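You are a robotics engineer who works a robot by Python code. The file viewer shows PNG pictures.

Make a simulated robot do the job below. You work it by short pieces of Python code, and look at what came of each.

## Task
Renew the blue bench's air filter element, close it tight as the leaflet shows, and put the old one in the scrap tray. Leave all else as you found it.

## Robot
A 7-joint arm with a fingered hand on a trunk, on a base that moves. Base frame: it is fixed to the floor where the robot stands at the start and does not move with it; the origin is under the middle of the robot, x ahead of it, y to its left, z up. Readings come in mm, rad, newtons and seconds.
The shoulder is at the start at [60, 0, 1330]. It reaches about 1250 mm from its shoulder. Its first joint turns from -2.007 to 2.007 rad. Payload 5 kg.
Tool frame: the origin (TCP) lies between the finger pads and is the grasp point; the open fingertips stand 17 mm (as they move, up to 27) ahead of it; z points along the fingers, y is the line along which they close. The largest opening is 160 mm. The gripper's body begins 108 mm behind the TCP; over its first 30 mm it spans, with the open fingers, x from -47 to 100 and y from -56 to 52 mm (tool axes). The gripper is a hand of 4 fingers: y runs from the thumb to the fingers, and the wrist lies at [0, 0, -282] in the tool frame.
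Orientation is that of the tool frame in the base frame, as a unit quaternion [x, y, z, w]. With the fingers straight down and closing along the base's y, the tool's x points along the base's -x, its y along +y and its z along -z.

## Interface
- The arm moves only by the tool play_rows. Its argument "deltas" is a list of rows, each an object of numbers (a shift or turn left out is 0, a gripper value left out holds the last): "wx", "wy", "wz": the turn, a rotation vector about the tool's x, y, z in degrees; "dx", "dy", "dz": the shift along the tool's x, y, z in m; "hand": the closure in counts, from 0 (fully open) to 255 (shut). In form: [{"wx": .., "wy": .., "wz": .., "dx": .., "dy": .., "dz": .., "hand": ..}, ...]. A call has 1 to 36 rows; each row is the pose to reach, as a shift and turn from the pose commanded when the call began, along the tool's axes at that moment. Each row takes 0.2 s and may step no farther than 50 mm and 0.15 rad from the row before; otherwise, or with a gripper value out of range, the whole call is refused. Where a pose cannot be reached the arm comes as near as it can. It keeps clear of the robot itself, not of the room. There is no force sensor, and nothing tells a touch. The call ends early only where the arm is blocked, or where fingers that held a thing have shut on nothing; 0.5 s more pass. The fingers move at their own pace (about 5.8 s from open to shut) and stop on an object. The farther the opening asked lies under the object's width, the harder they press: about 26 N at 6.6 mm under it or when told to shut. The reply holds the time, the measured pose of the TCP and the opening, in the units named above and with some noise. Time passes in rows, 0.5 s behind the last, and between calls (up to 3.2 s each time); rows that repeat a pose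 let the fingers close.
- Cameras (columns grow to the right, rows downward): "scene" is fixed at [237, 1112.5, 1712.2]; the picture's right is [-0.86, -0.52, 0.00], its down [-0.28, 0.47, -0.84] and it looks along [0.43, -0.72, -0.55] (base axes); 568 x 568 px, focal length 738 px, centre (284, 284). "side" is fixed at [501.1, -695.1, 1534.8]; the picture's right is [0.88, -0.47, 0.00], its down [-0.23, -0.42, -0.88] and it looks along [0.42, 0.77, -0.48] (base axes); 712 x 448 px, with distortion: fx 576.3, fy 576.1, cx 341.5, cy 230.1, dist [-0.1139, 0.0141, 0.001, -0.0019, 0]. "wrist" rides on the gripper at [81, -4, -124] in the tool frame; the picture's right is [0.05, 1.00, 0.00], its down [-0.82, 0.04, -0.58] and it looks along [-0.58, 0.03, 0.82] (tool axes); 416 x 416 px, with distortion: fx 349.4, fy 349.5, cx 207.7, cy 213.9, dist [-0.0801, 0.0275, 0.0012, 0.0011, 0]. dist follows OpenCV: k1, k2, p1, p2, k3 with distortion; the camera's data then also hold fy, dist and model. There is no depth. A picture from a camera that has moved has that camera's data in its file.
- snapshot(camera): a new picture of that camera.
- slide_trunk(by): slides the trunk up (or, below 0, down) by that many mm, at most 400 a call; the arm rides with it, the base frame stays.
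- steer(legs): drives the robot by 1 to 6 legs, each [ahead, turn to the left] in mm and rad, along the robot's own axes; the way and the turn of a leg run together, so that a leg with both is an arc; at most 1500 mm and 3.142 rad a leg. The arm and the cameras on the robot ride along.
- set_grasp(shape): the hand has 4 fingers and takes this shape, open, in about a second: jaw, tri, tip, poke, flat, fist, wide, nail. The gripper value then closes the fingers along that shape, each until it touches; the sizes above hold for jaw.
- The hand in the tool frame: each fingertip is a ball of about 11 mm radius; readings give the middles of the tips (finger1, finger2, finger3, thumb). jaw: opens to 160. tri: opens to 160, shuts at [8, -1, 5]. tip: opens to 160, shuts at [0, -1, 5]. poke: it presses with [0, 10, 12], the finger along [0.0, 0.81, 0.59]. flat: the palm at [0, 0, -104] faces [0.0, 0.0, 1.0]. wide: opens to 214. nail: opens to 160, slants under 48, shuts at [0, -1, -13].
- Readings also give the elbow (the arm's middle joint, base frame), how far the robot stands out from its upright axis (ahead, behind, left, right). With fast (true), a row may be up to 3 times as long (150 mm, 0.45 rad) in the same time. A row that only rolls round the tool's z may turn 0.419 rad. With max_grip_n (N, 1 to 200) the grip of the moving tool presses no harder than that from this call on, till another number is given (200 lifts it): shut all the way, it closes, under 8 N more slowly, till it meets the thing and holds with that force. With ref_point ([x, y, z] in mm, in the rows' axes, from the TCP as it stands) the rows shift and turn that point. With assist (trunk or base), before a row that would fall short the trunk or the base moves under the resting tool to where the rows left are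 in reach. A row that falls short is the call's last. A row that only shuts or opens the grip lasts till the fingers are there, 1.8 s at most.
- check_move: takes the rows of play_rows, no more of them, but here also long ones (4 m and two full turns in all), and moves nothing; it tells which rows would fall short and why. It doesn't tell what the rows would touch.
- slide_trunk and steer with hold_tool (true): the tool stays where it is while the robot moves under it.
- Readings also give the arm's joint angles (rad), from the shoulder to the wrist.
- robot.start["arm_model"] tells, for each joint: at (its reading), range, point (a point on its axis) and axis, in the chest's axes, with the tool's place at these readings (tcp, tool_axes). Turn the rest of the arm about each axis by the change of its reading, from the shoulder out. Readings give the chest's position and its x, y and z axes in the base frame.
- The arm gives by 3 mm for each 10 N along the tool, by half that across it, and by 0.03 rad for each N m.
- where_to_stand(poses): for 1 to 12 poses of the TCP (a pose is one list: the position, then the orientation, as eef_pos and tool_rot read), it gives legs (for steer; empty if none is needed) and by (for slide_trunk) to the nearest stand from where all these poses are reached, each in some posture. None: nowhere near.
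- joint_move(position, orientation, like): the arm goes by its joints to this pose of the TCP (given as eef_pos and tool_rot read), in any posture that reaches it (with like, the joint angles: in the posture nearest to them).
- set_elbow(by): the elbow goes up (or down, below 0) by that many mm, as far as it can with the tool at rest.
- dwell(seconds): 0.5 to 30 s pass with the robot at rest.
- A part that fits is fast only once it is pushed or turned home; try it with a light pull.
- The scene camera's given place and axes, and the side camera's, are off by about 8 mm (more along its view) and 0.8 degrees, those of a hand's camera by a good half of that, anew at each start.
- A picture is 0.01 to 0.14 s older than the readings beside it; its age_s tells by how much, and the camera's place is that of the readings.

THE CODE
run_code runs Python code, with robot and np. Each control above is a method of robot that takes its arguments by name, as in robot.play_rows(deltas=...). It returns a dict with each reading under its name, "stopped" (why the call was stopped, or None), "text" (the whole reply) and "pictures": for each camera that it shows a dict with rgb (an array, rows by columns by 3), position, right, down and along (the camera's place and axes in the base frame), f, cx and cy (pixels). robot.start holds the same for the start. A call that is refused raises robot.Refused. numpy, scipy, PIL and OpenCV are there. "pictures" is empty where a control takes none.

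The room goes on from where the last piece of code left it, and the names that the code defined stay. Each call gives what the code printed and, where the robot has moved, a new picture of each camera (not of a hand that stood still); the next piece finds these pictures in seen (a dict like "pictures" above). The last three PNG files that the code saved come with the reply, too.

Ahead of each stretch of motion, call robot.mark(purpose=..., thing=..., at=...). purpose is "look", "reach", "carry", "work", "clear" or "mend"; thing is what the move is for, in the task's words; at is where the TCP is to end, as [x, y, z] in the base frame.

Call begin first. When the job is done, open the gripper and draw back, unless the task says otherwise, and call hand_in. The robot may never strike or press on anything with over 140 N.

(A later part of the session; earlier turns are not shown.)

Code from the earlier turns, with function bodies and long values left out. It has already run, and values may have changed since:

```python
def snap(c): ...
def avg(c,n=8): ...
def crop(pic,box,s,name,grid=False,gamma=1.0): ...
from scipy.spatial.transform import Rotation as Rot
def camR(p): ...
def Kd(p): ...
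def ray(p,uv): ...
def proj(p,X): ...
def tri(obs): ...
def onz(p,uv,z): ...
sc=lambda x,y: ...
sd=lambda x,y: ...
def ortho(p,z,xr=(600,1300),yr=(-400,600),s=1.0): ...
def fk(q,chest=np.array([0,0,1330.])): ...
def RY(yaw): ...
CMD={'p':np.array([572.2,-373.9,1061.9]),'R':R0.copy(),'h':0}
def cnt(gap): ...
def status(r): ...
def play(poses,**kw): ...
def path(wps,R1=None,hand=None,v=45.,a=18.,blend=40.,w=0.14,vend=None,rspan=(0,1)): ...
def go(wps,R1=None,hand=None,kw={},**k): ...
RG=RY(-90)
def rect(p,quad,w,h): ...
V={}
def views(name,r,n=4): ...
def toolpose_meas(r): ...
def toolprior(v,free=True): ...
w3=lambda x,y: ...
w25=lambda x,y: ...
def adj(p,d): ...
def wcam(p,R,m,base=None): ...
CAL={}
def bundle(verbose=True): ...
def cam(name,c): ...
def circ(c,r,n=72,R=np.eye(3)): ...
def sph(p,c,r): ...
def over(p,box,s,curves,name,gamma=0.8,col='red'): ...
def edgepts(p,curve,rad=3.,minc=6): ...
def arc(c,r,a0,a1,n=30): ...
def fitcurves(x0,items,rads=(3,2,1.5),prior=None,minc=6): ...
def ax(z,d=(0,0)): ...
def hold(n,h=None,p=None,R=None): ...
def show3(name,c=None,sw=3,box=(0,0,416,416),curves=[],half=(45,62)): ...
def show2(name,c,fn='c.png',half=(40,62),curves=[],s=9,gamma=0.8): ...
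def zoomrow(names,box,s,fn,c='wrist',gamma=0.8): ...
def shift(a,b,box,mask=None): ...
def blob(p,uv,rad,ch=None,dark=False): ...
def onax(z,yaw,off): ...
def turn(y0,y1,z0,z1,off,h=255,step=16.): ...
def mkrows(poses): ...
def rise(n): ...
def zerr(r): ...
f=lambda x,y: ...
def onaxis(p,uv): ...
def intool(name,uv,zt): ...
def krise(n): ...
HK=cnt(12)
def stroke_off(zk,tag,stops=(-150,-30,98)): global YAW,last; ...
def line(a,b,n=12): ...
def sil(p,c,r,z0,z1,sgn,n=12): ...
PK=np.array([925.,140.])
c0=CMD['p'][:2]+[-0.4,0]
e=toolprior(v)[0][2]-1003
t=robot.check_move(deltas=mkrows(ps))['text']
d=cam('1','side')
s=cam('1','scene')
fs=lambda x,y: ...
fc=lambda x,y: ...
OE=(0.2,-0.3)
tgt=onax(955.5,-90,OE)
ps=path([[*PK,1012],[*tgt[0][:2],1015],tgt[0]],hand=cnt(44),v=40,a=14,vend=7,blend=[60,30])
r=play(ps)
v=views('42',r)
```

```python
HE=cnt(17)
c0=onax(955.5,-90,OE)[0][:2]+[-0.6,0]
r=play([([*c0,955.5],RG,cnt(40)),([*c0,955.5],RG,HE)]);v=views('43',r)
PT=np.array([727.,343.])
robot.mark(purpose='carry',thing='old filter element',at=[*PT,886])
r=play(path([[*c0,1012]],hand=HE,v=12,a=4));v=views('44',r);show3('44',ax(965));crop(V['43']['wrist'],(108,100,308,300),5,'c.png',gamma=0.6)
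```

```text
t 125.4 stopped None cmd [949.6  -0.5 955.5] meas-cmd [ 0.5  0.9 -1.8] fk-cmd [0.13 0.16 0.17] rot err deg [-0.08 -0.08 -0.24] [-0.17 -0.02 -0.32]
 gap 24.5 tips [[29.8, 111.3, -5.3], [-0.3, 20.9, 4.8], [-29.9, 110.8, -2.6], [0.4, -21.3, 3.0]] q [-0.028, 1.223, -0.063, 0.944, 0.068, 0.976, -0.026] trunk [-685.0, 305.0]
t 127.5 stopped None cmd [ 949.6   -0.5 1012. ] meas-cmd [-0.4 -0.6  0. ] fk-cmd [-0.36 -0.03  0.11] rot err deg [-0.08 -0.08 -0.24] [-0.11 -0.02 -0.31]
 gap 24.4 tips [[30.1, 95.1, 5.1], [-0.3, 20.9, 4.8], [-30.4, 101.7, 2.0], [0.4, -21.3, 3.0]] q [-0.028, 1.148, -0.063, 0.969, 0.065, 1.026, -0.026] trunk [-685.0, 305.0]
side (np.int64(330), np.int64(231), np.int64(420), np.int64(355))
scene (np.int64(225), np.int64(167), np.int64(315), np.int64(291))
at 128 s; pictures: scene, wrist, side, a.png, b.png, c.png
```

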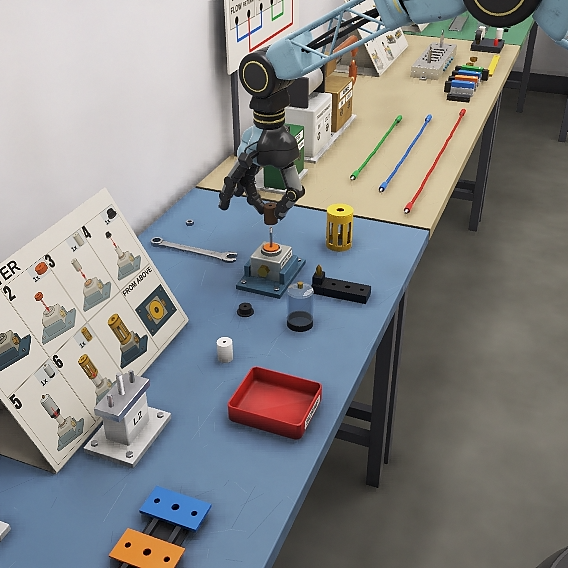

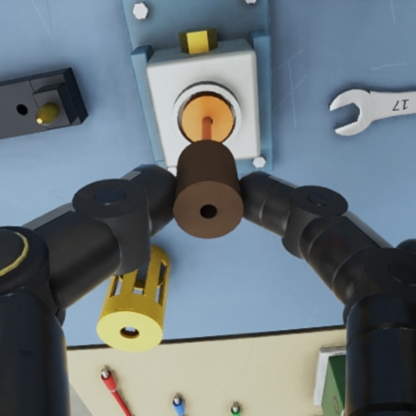

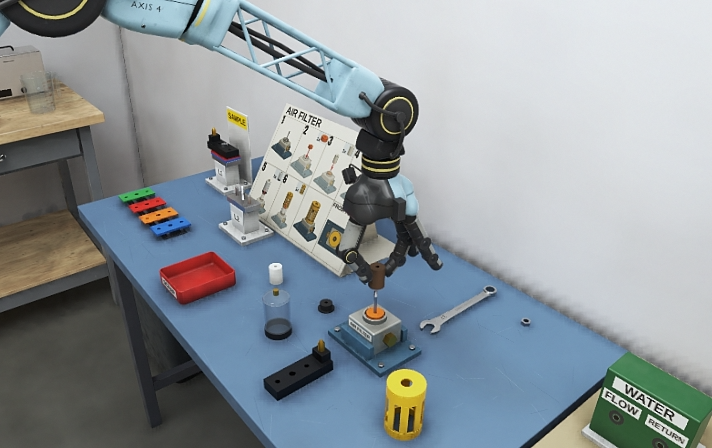

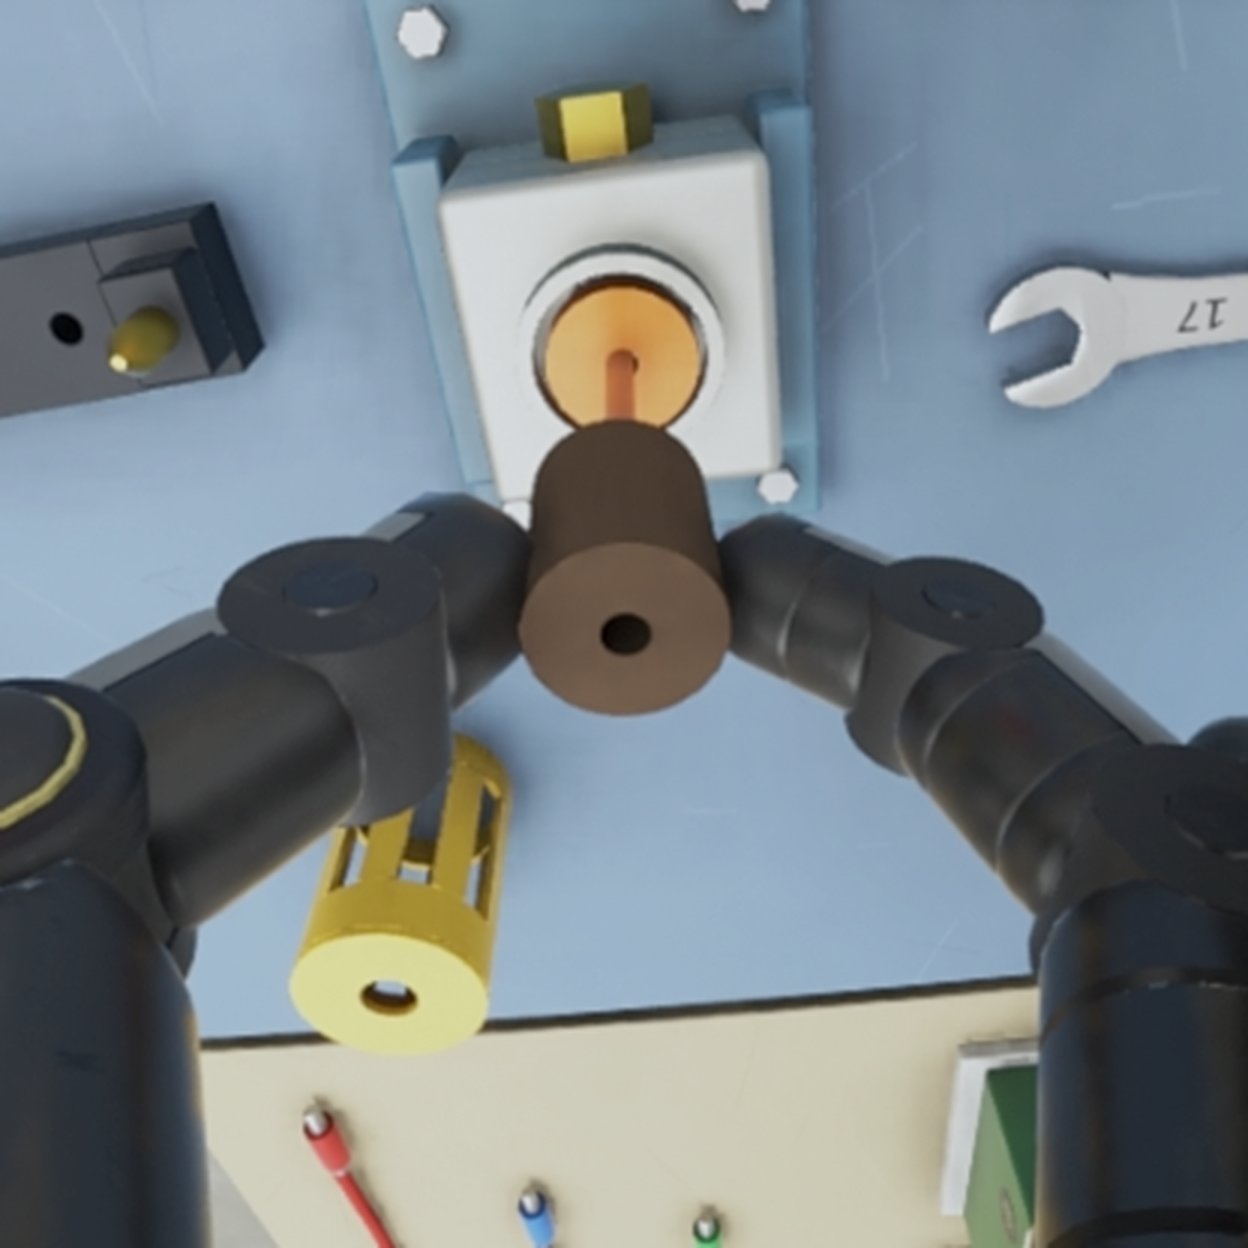

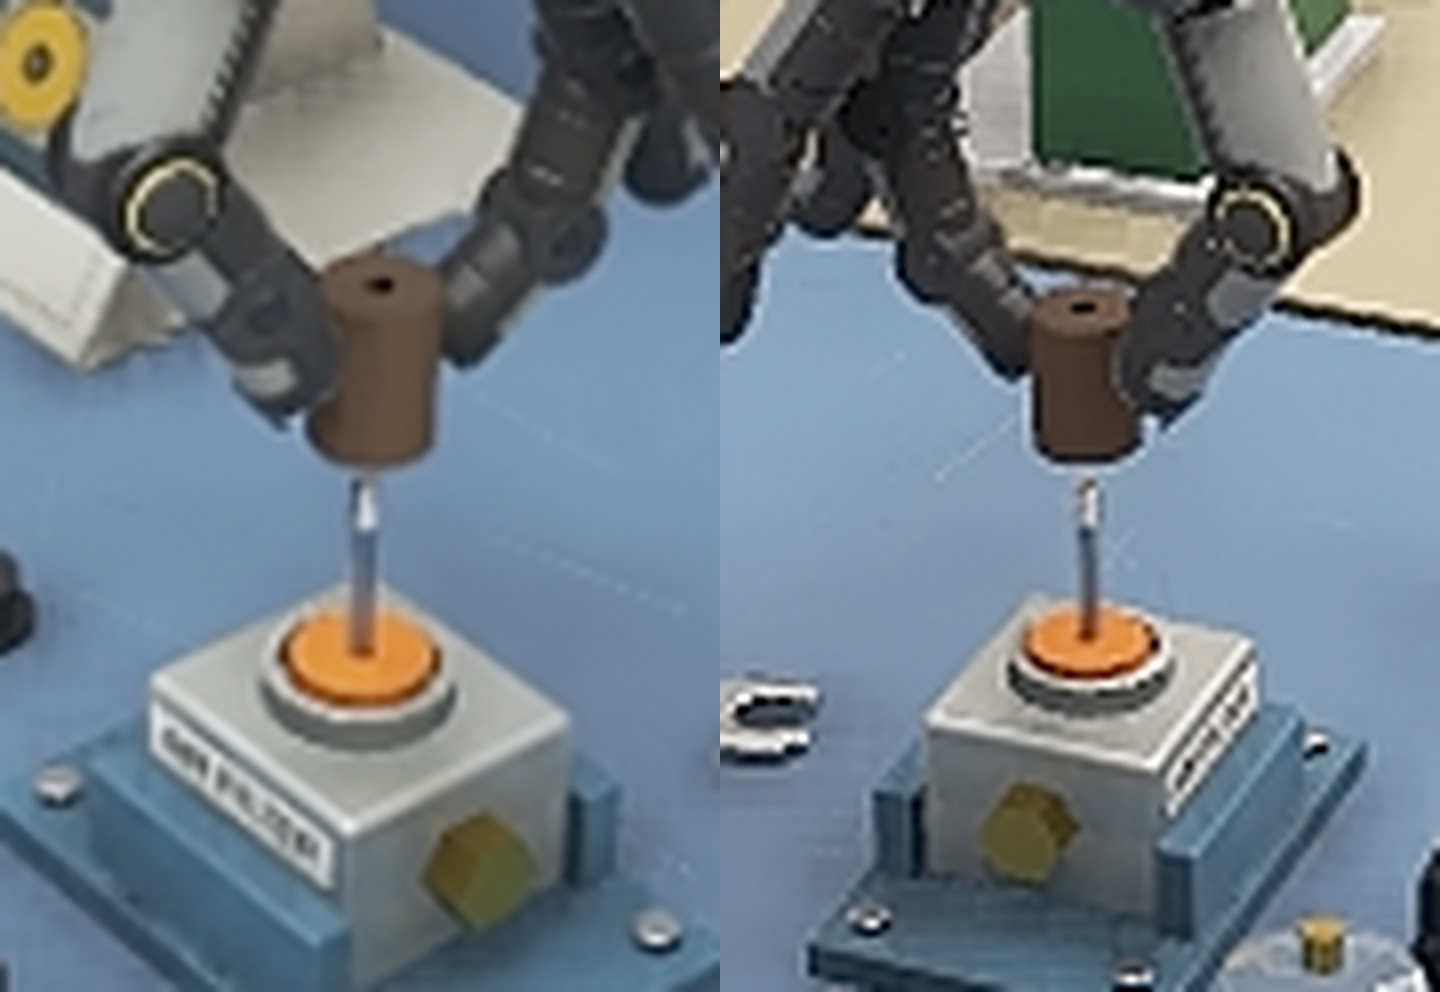

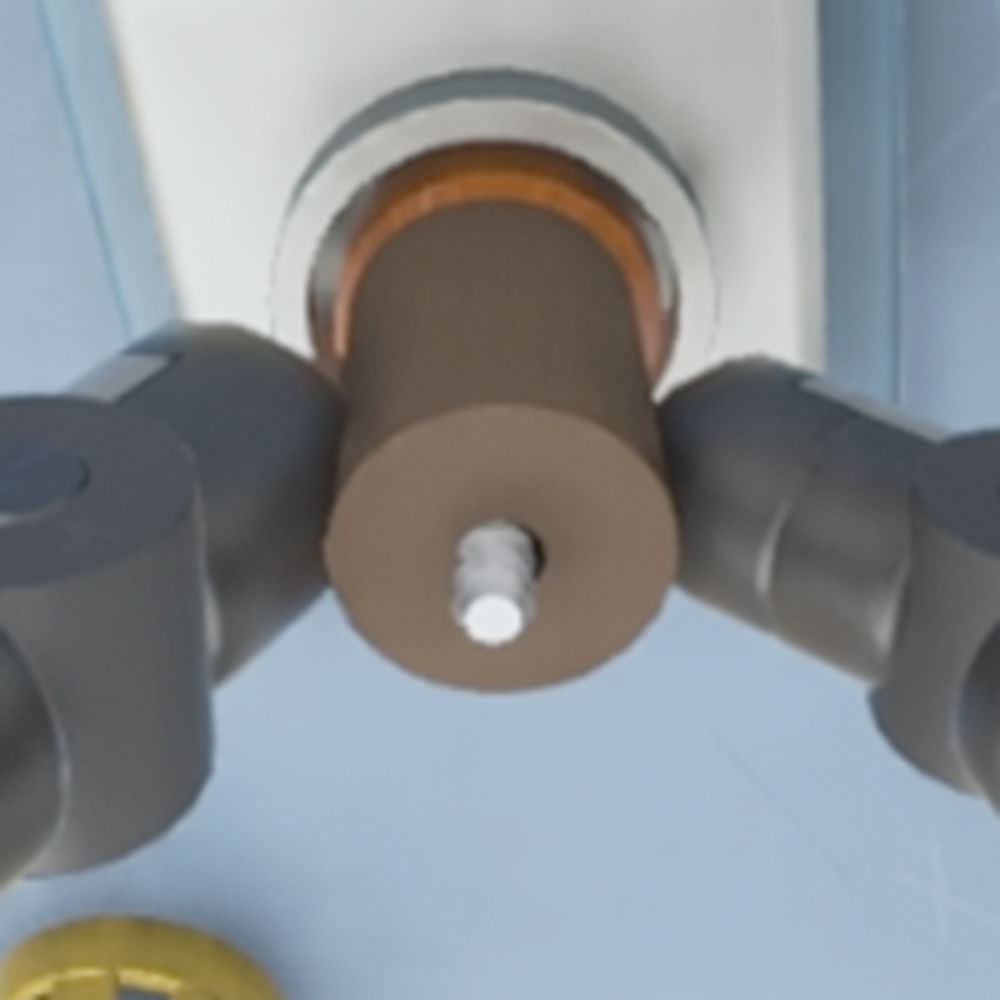

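```python
ps=path([[*PT,1020],[*PT,887]],RY(-82),hand=HE,v=45,a=13,vend=5,blend=95,rspan=(0,0.8))
t=robot.check_move(deltas=mkrows(ps))['text'];print(len(ps),t);assert t.startswith('every')
r=play(ps);v=views('45',r);show3('45',[*PT,890],half=(60,62))
```

```text
18 every row is in reach
fingertips at the last pose, as now bent (base frame): [[817.0, 386.0, 882.0], [748.0, 346.0, 882.0], [833.0, 327.0, 885.0], [706.0, 340.0, 884.0]]
t 131.5 stopped None cmd [727. 343. 887.] meas-cmd [ 0.8  0.7 -0.9] fk-cmd [ 0.92 -0.3  -0.95] rot err deg [-0.1   0.24  0.03] [0.   0.1  0.02]
 gap 24.4 tips [[30.1, 95.1, 5.1], [-0.3, 20.9, 4.8], [-30.4, 101.7, 2.0], [0.4, -21.3, 3.0]] q [-0.494, 1.079, -0.031, 1.477, 0.051, 0.588, 0.297] trunk [-685.0, 305.0]
side (np.int64(137), np.int64(207), np.int64(257), np.int64(331))
scene (np.int64(214), np.int64(330), np.int64(334), np.int64(454))
at 132 s; pictures: scene, wrist, side, a.png, b.png
```

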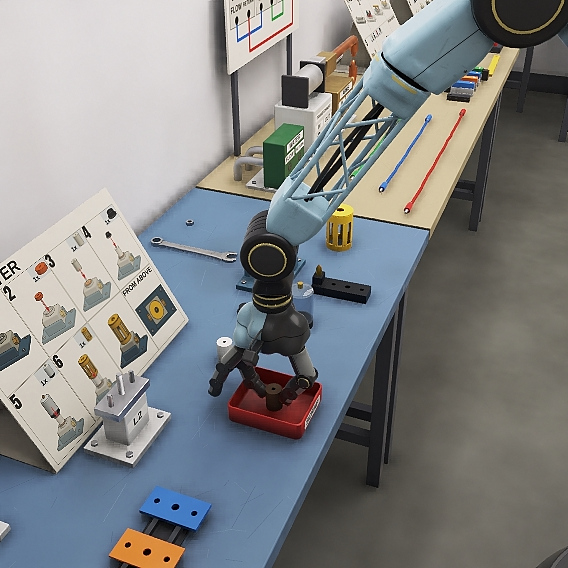

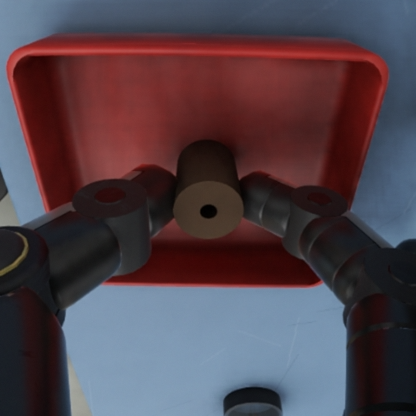

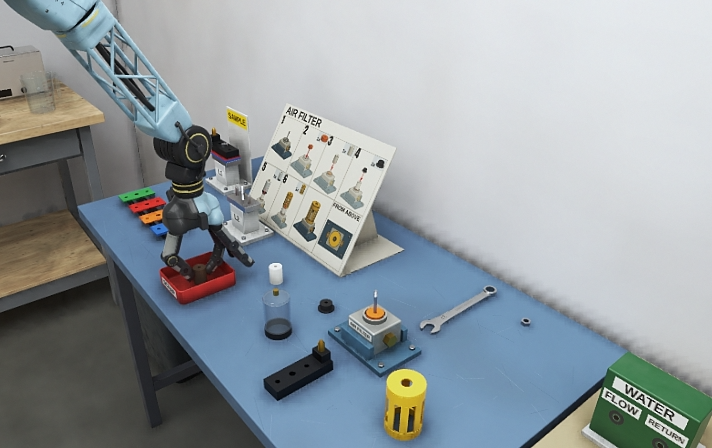

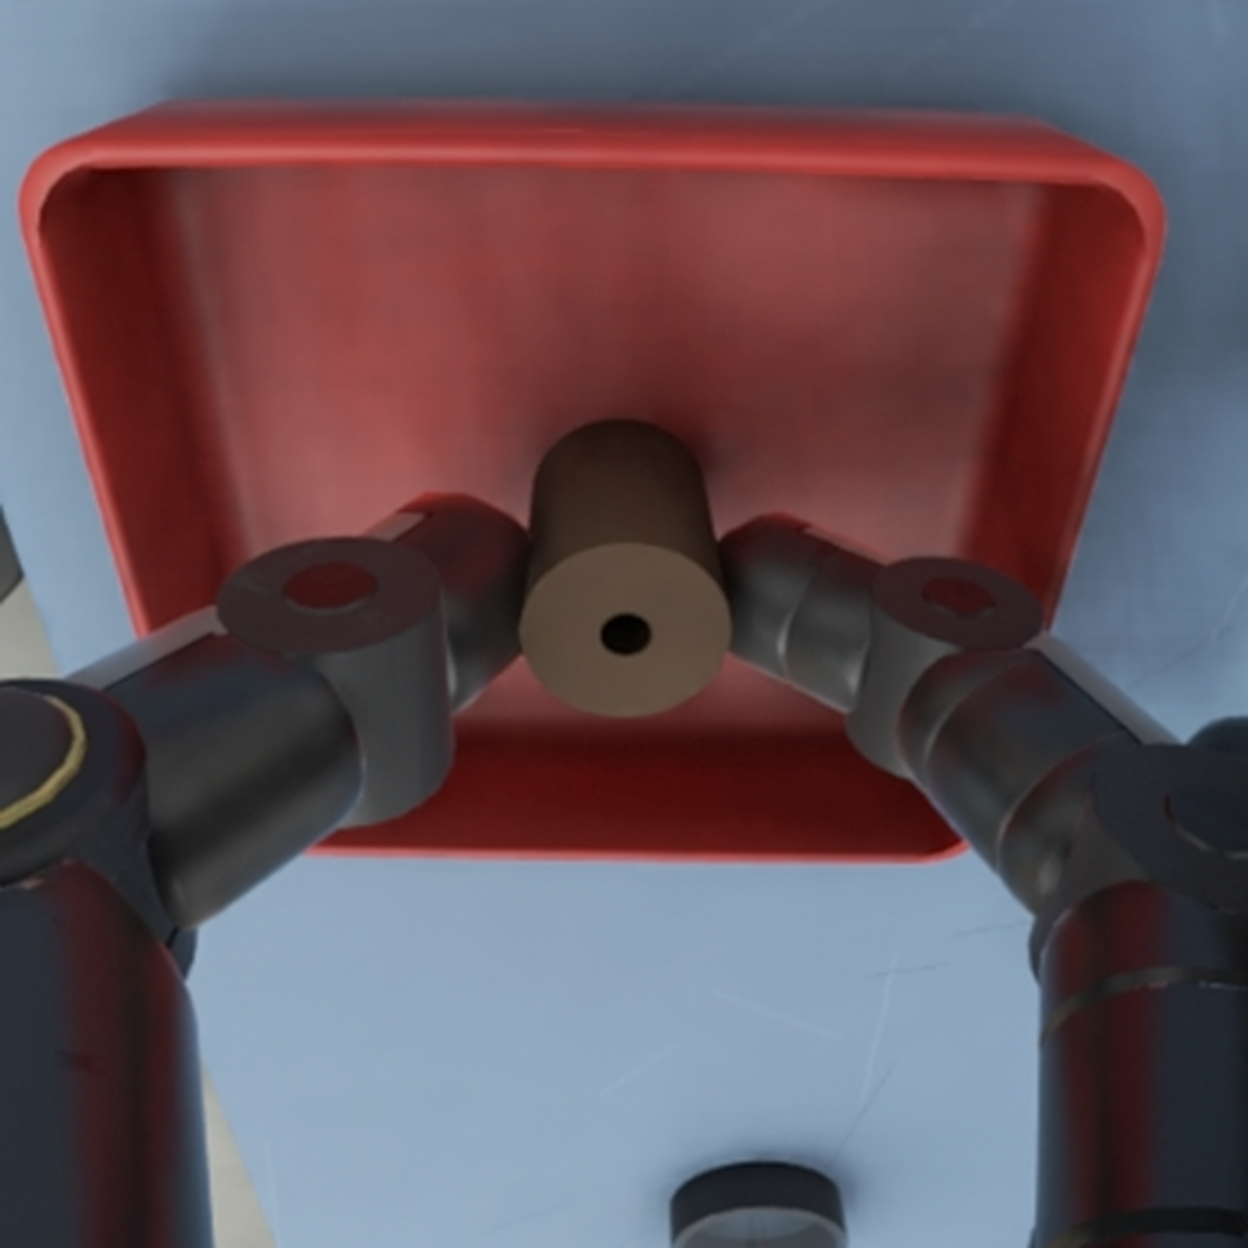

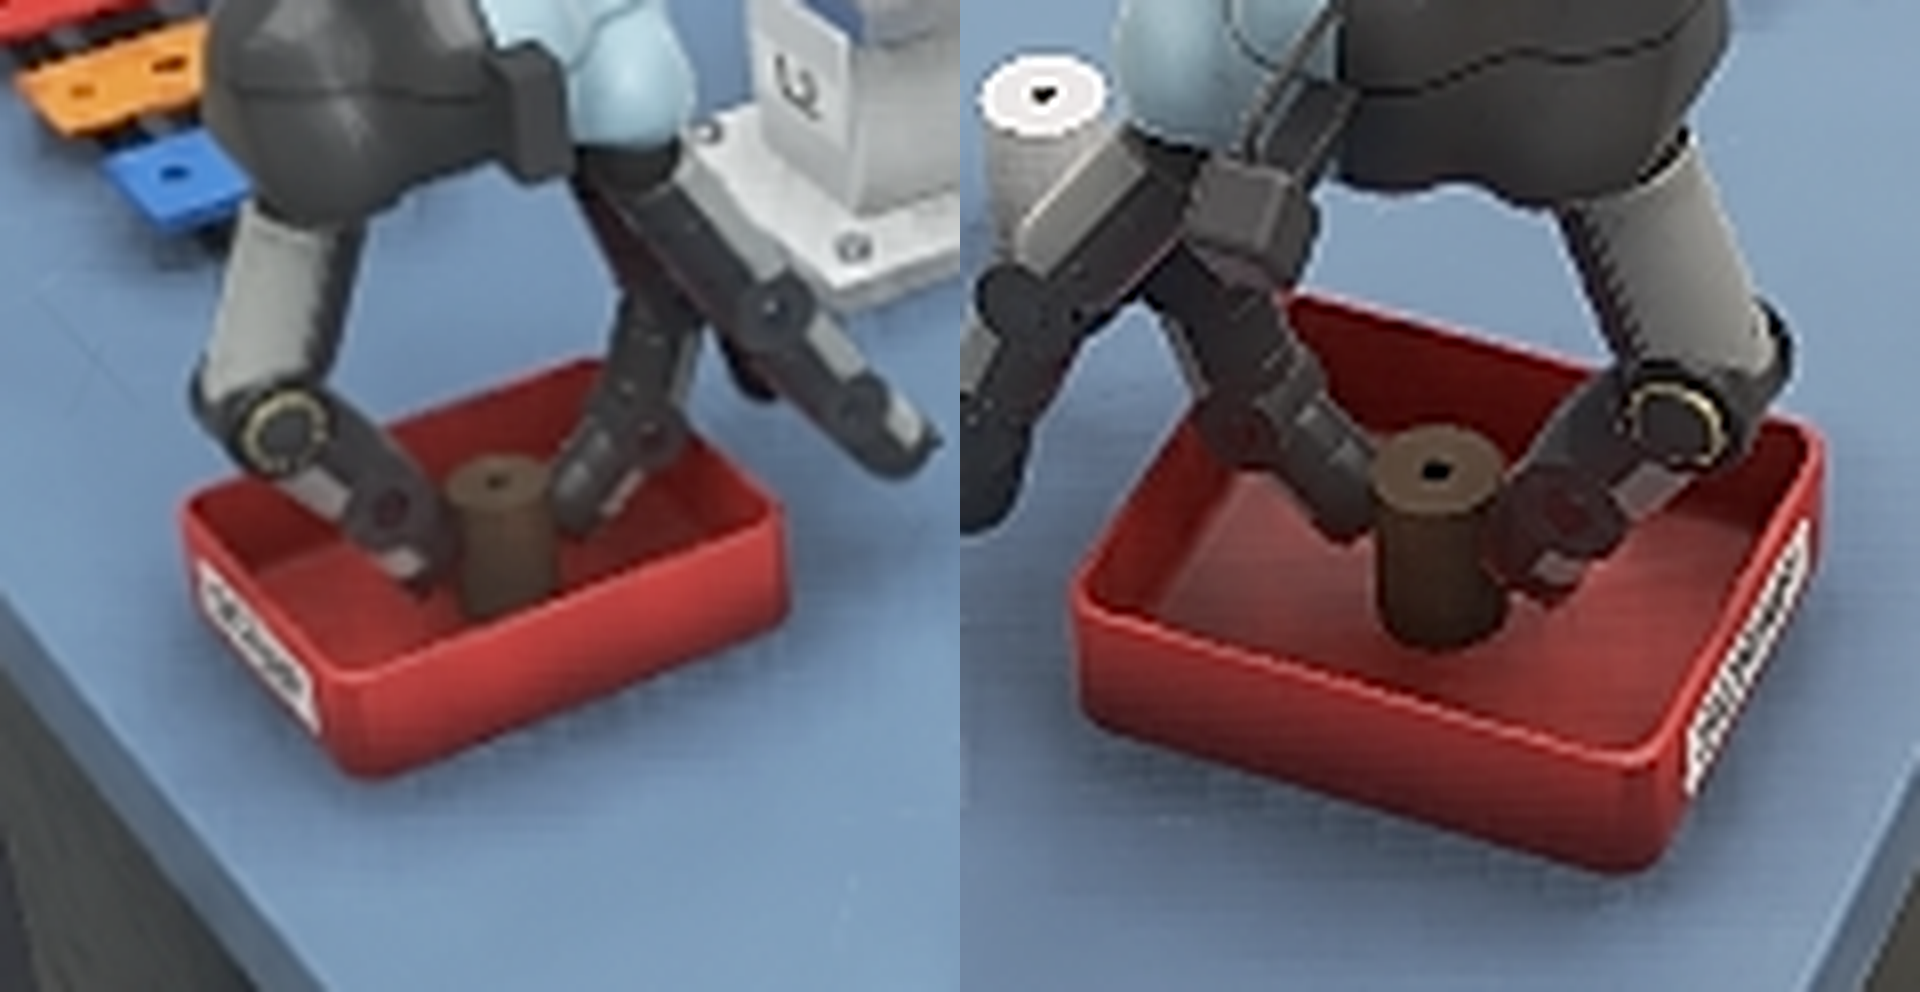

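```python
robot.mark(purpose='clear',thing='old filter element',at=[*PT,930])
r=play([([*PT,886],RY(-82),HE),([*PT,886],RY(-82),cnt(43))]);v=views('46',r,2);assert r['finger_gap']>38
RE=RY(-135);PE=np.array([876.35,275.1])
robot.mark(purpose='reach',thing='new filter element',at=[*PE,883.5])
ps=path([[*PT,965],[*PE,965],[*PE,884]],RE,hand=cnt(44),v=35,a=12,vend=6,blend=[45,45],rspan=(0.12,0.85),w=0.148)
t=robot.check_move(deltas=mkrows(ps))['text'];print(len(ps),t);assert t.startswith('every')
r=play(ps);v=views('47',r);show3('47',[*PE,885],half=(60,62))
```

```text
t 133.4 stopped None cmd [727. 343. 886.] meas-cmd [0.9 1.  0. ] fk-cmd [-0.16  0.83 -0.7 ] rot err deg [-0.1   0.24  0.03] [-0.02  0.15  0.13]
 gap 45.0 tips [[30.2, 123.0, -14.1], [-0.3, 32.0, 5.6], [-30.6, 125.0, -14.6], [0.5, -33.8, 4.0]] q [-0.496, 1.08, -0.031, 1.477, 0.051, 0.588, 0.297] trunk [-685.0, 305.0]
13 every row is in reach
fingertips at the last pose, as now bent (base frame): [[985.0, 209.0, 898.0], [899.0, 252.0, 878.0], [944.0, 165.0, 899.0], [853.0, 299.0, 880.0]]
t 136.5 stopped None cmd [876.35 275.1  884.  ] meas-cmd [2.05 1.   0.8 ] fk-cmd [ 1.41 -0.16 -1.04] rot err deg [0.06 0.15 0.03] [0.01 0.17 0.11]
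 gap 44.9 tips [[30.2, 125.2, -15.3], [-0.3, 32.0, 5.6], [-30.6, 125.0, -14.6], [0.5, -33.8, 4.0]] q [-0.433, 1.281, -0.229, 1.025, 0.291, 0.867, 0.958] trunk [-685.0, 305.0]
side (np.int64(215), np.int64(206), np.int64(335), np.int64(330))
scene (np.int64(164), np.int64(282), np.int64(284), np.int64(406))
at 137 s; pictures: scene, wrist, side, a.png, b.png
```

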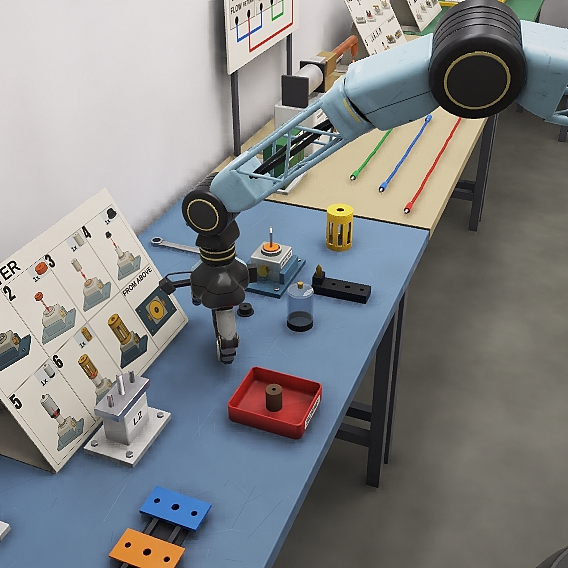

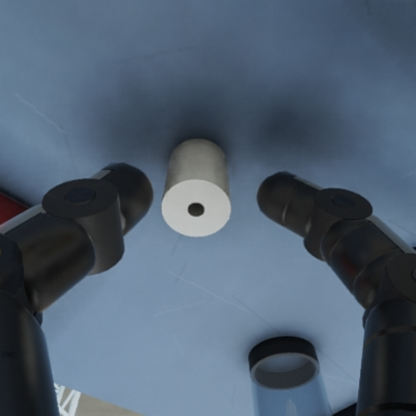

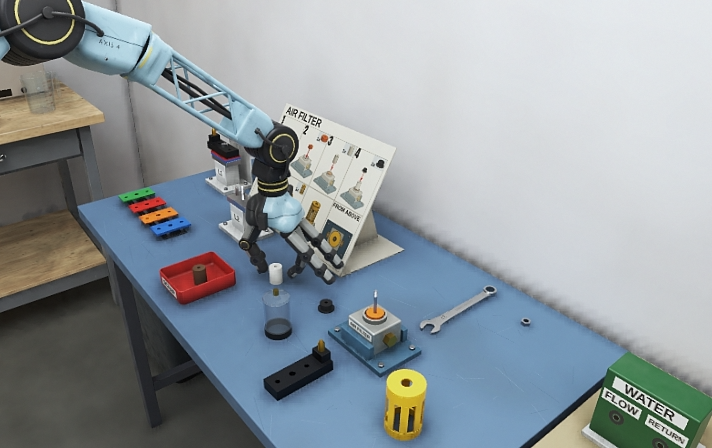

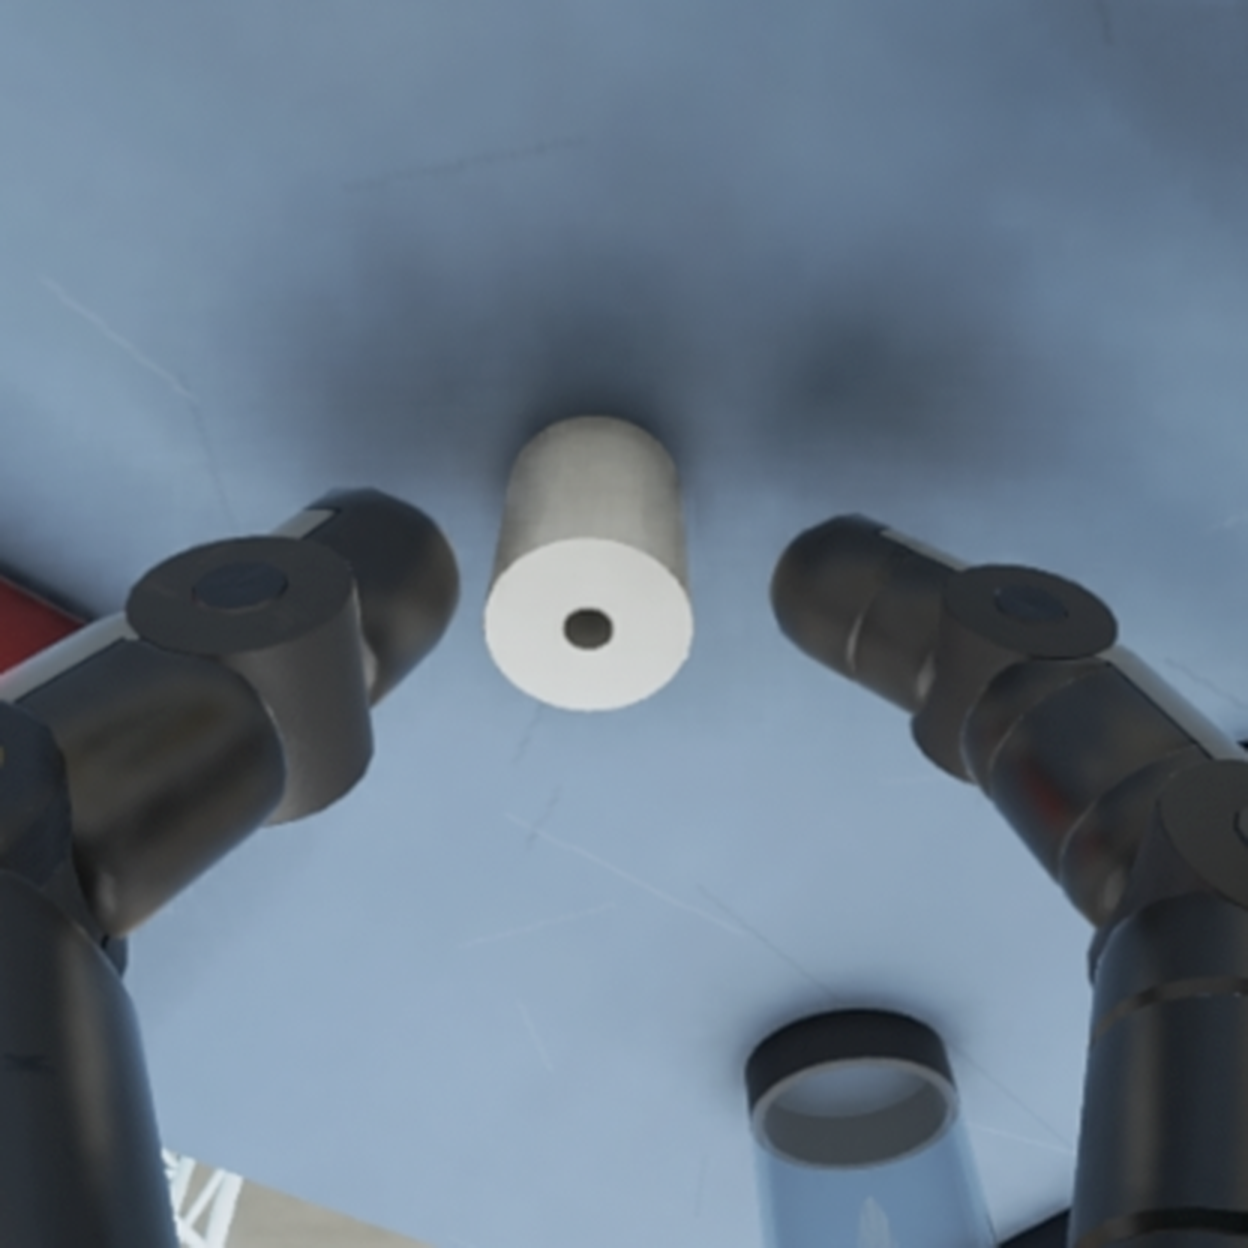

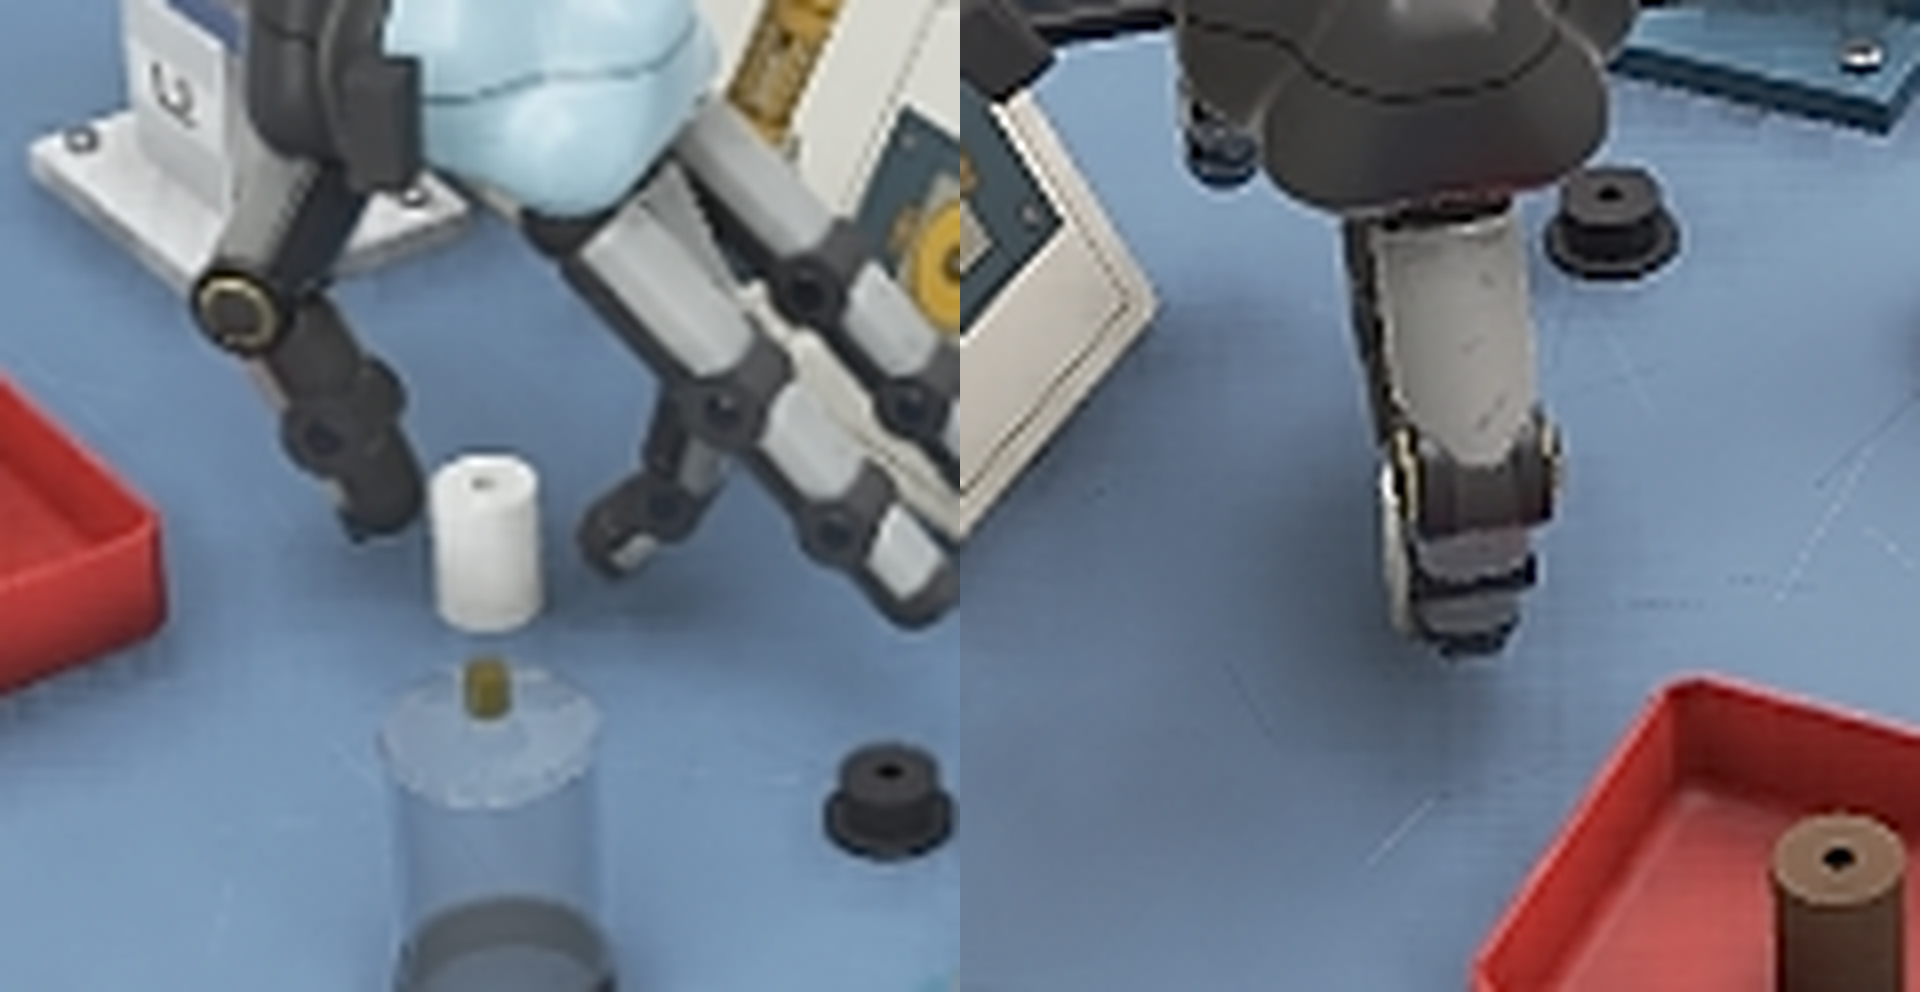

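```python
def tcam(name): return wcam(np.zeros(3),RG,CAL['m'],V[name]['wrist'])   # frame: X=tool y, Y=tool x, Z=-tool z
def T6(x,P): return P@Rot.from_rotvec([x[3],x[4],0],degrees=True).as_matrix().T+x[:3]
def elfit(name,x0,H=38.,r=14.,draw=None):
    q=tcam(name)
    it=[(q,lambda x:T6(x,arc([0,0,0],r,200,340,40))),(q,lambda x:T6(x,arc([0,0,0],r,25,155,30))),(q,lambda x:T6(x,arc([0,0,-H],r,20,160,40))),(q,lambda x:T6(x,arc([0,0,0],3.35,0,345,24)))]
    x=fitcurves(x0,it,rads=(4,2,1.5),minc=3)
    b=T6(x,np.array([[0,0,-H]]))[0];print('  top (tool x,y,z)',RG.T@x[:3],'bottom',RG.T@b)
    if draw: over(q,(150,120,260,250),8,[f(x) for _,f in it],draw)
    return RG.T@x[:3],RG.T@b
elfit('42',[-1,-0.5,7,0,0]);elfit('44',[1,-0.5,7,0,0]);t,b=elfit('47',[-3.8,-0.5,7,0,0],draw='c.png')
dxy=RE@np.array([(t[0]+b[0])/2+0.3,(t[1]+b[1])/2+0.2,0]);p1=CMD['p']+dxy;print(p1)
r=play([(p1,RE,cnt(38)),(p1,RE,cnt(33)),(p1,RE,HE)]);v=views('48',r);elfit('48',[0,-0.5,7,0,0],draw='a.png')
```

```text
fit [-1.06 -1.1   4.51  0.8  -0.08] rms 0.3 n [40, 27, 40, 12]
  top (tool x,y,z) [-1.1  -1.06 -4.51] bottom [-0.57 -1.01 33.49]
fit [ 1.08 -1.55  5.54  0.58  1.36] rms 0.16 n [40, 30, 39, 24]
  top (tool x,y,z) [-1.55  1.08 -5.54] bottom [-1.16  0.18 32.44]
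fit [-3.91 -2.01  3.9   0.7  -0.19] rms 0.13 n [40, 30, 40, 24]
  top (tool x,y,z) [-2.01 -3.91 -3.9 ] bottom [-1.55 -3.78 34.09]
[872.73 276.63 884.  ]
t 138.2 stopped None cmd [872.73 276.63 884.  ] meas-cmd [ 1.77  0.47 -1.4 ] fk-cmd [2.24 0.37 1.23] rot err deg [0.06 0.15 0.03] [0.   0.03 0.21]
 gap 27.4 tips [[30.7, 111.6, -4.2], [0.2, 20.0, 5.1], [-29.5, 111.4, -3.5], [0.9, -24.0, 3.2]] q [-0.438, 1.272, -0.229, 1.04, 0.291, 0.859, 0.958] trunk [-685.0, 305.0]
fit [-0.93 -1.05  2.5  -1.1  -0.88] rms 0.47 n [40, 30, 30, 24]
  top (tool x,y,z) [-1.05 -0.93 -2.5 ] bottom [-1.77 -0.35 35.49]
at 138 s; pictures: scene, wrist, side, c.png, a.png
```

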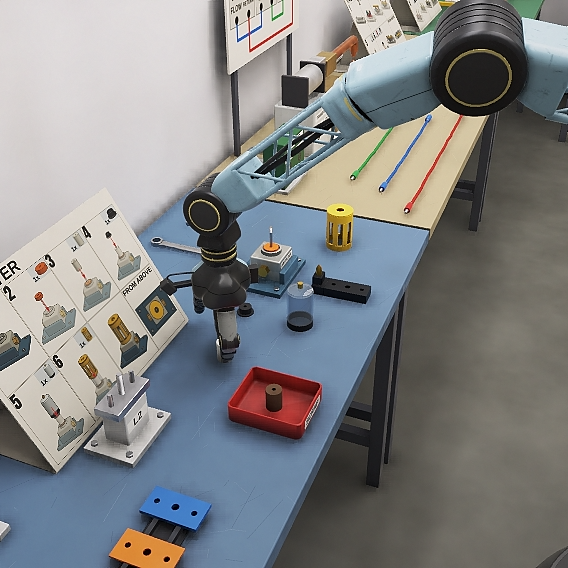

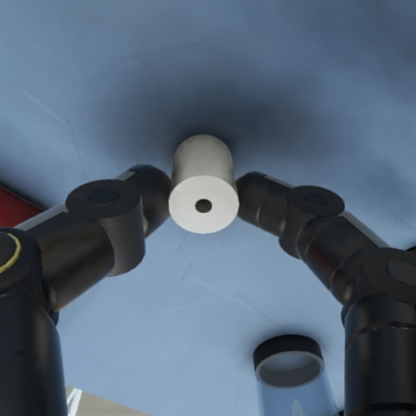

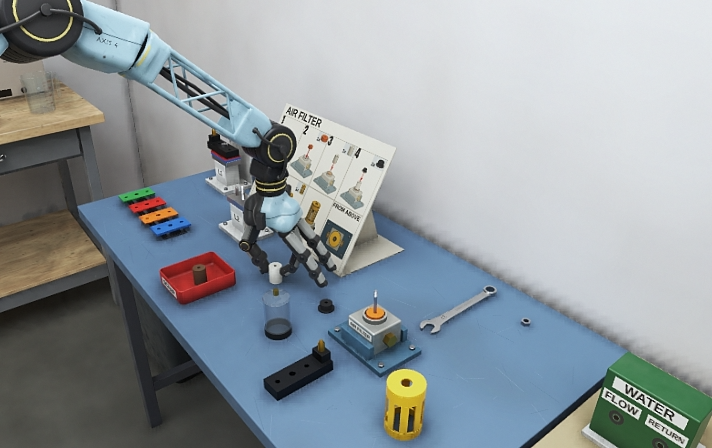

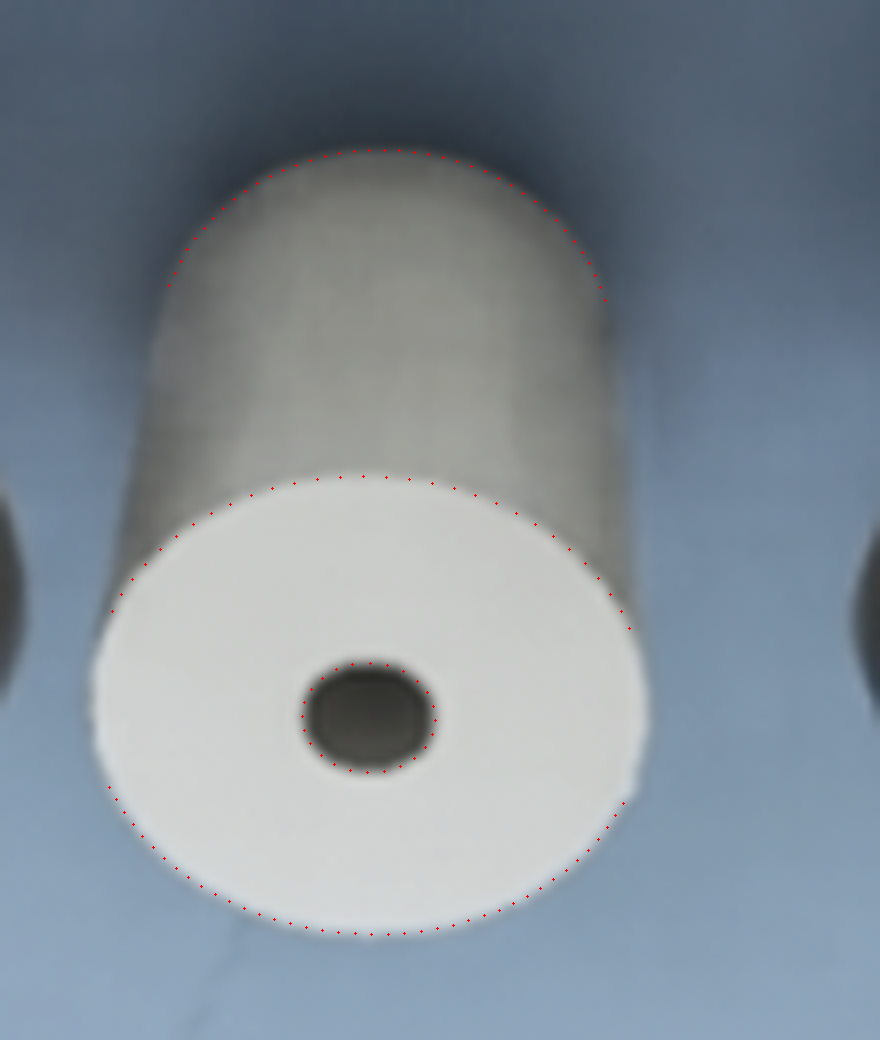

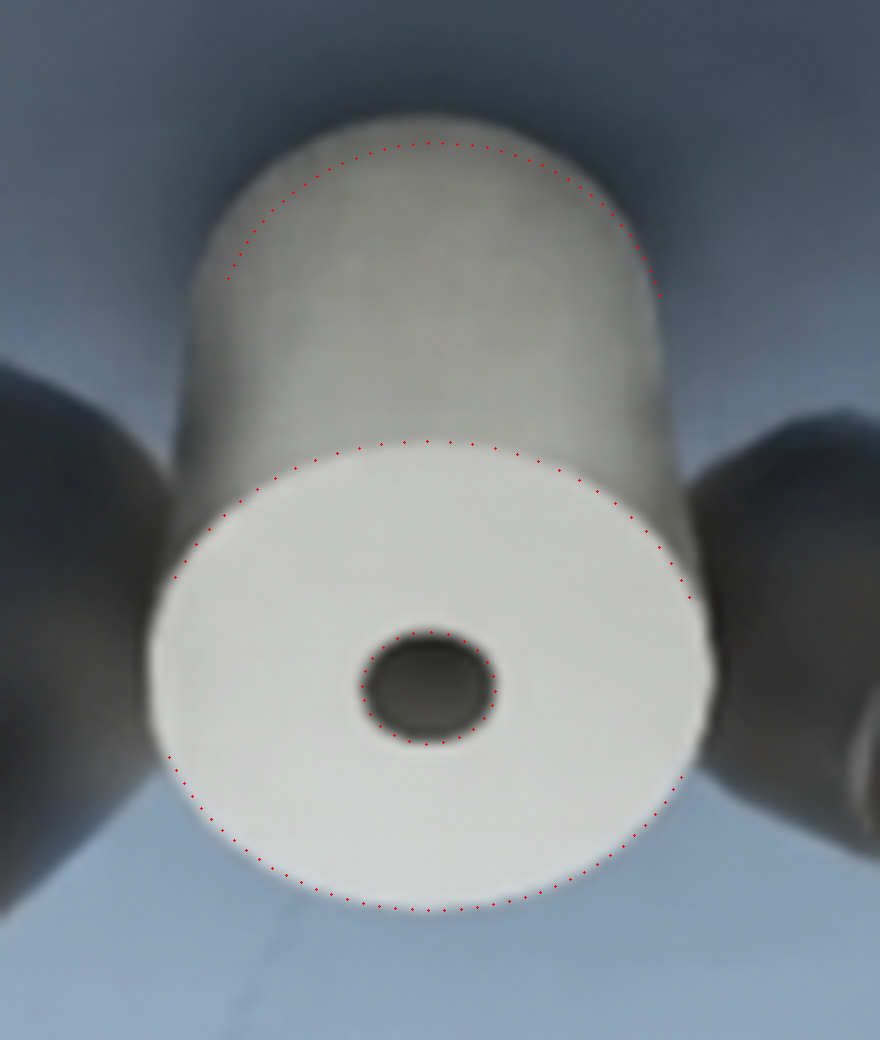

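```python
robot.mark(purpose='carry',thing='new filter element',at=ax(956).tolist())
ps=path([[*p1[:2],1040],ax(1045),ax(1012)],RG,hand=HE,v=40,a=11,vend=5,blend=[100,25],rspan=(0.2,0.85))
t=robot.check_move(deltas=mkrows(ps))['text'];print(len(ps),t);assert t.startswith('every')
r=play(ps);v=views('49',r);show3('49',ax(965))
for rr in (13.75,13.85):
    elfit('42',[-1,-0.3,7,0,0],r=rr)
    elfit('49',[0,0.5,6,0,0],r=rr,draw='c.png')
```

```text
17 every row is in reach
fingertips at the last pose, as now bent (base frame): [[1061.0, 29.0, 1016.0], [970.0, -1.0, 1007.0], [1061.0, -31.0, 1016.0], [926.0, -1.0, 1009.0]]
t 142.0 stopped None cmd [ 949.9   -0.3 1012. ] meas-cmd [ 1.6  0.8 -1.7] fk-cmd [-0.17 -1.35 -0.7 ] rot err deg [ 0.16  0.16 -0.32] [ 0.05  0.21 -0.42]
 gap 27.4 tips [[30.0, 99.0, 3.4], [0.2, 20.0, 5.1], [-30.1, 94.8, 3.5], [0.9, -24.0, 3.2]] q [-0.038, 1.154, -0.091, 0.96, 0.098, 1.035, -0.042] trunk [-685.0, 305.0]
side (np.int64(330), np.int64(231), np.int64(420), np.int64(355))
scene (np.int64(225), np.int64(167), np.int64(315), np.int64(291))
fit [-1.08  0.12  6.29  0.47 -0.06] rms 0.3 n [40, 27, 40, 11]
  top (tool x,y,z) [ 0.12 -1.08 -6.29] bottom [ 0.43 -1.04 31.7 ]
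fit [-0.99  1.47  6.29  0.46  0.94] rms 0.14 n [40, 30, 40, 24]
  top (tool x,y,z) [ 1.47 -0.99 -6.29] bottom [ 1.78 -1.61 31.7 ]
fit [-1.07 -0.37  5.57  0.6  -0.07] rms 0.29 n [40, 27, 40, 11]
  top (tool x,y,z) [-0.37 -1.07 -5.57] bottom [ 0.03 -1.02 32.43]
fit [-0.98  1.02  5.61  0.59  0.95] rms 0.14 n [40, 30, 40, 24]
  top (tool x,y,z) [ 1.02 -0.98 -5.61] bottom [ 1.41 -1.61 32.38]
at 142 s; pictures: scene, wrist, side, a.png, b.png, c.png
```

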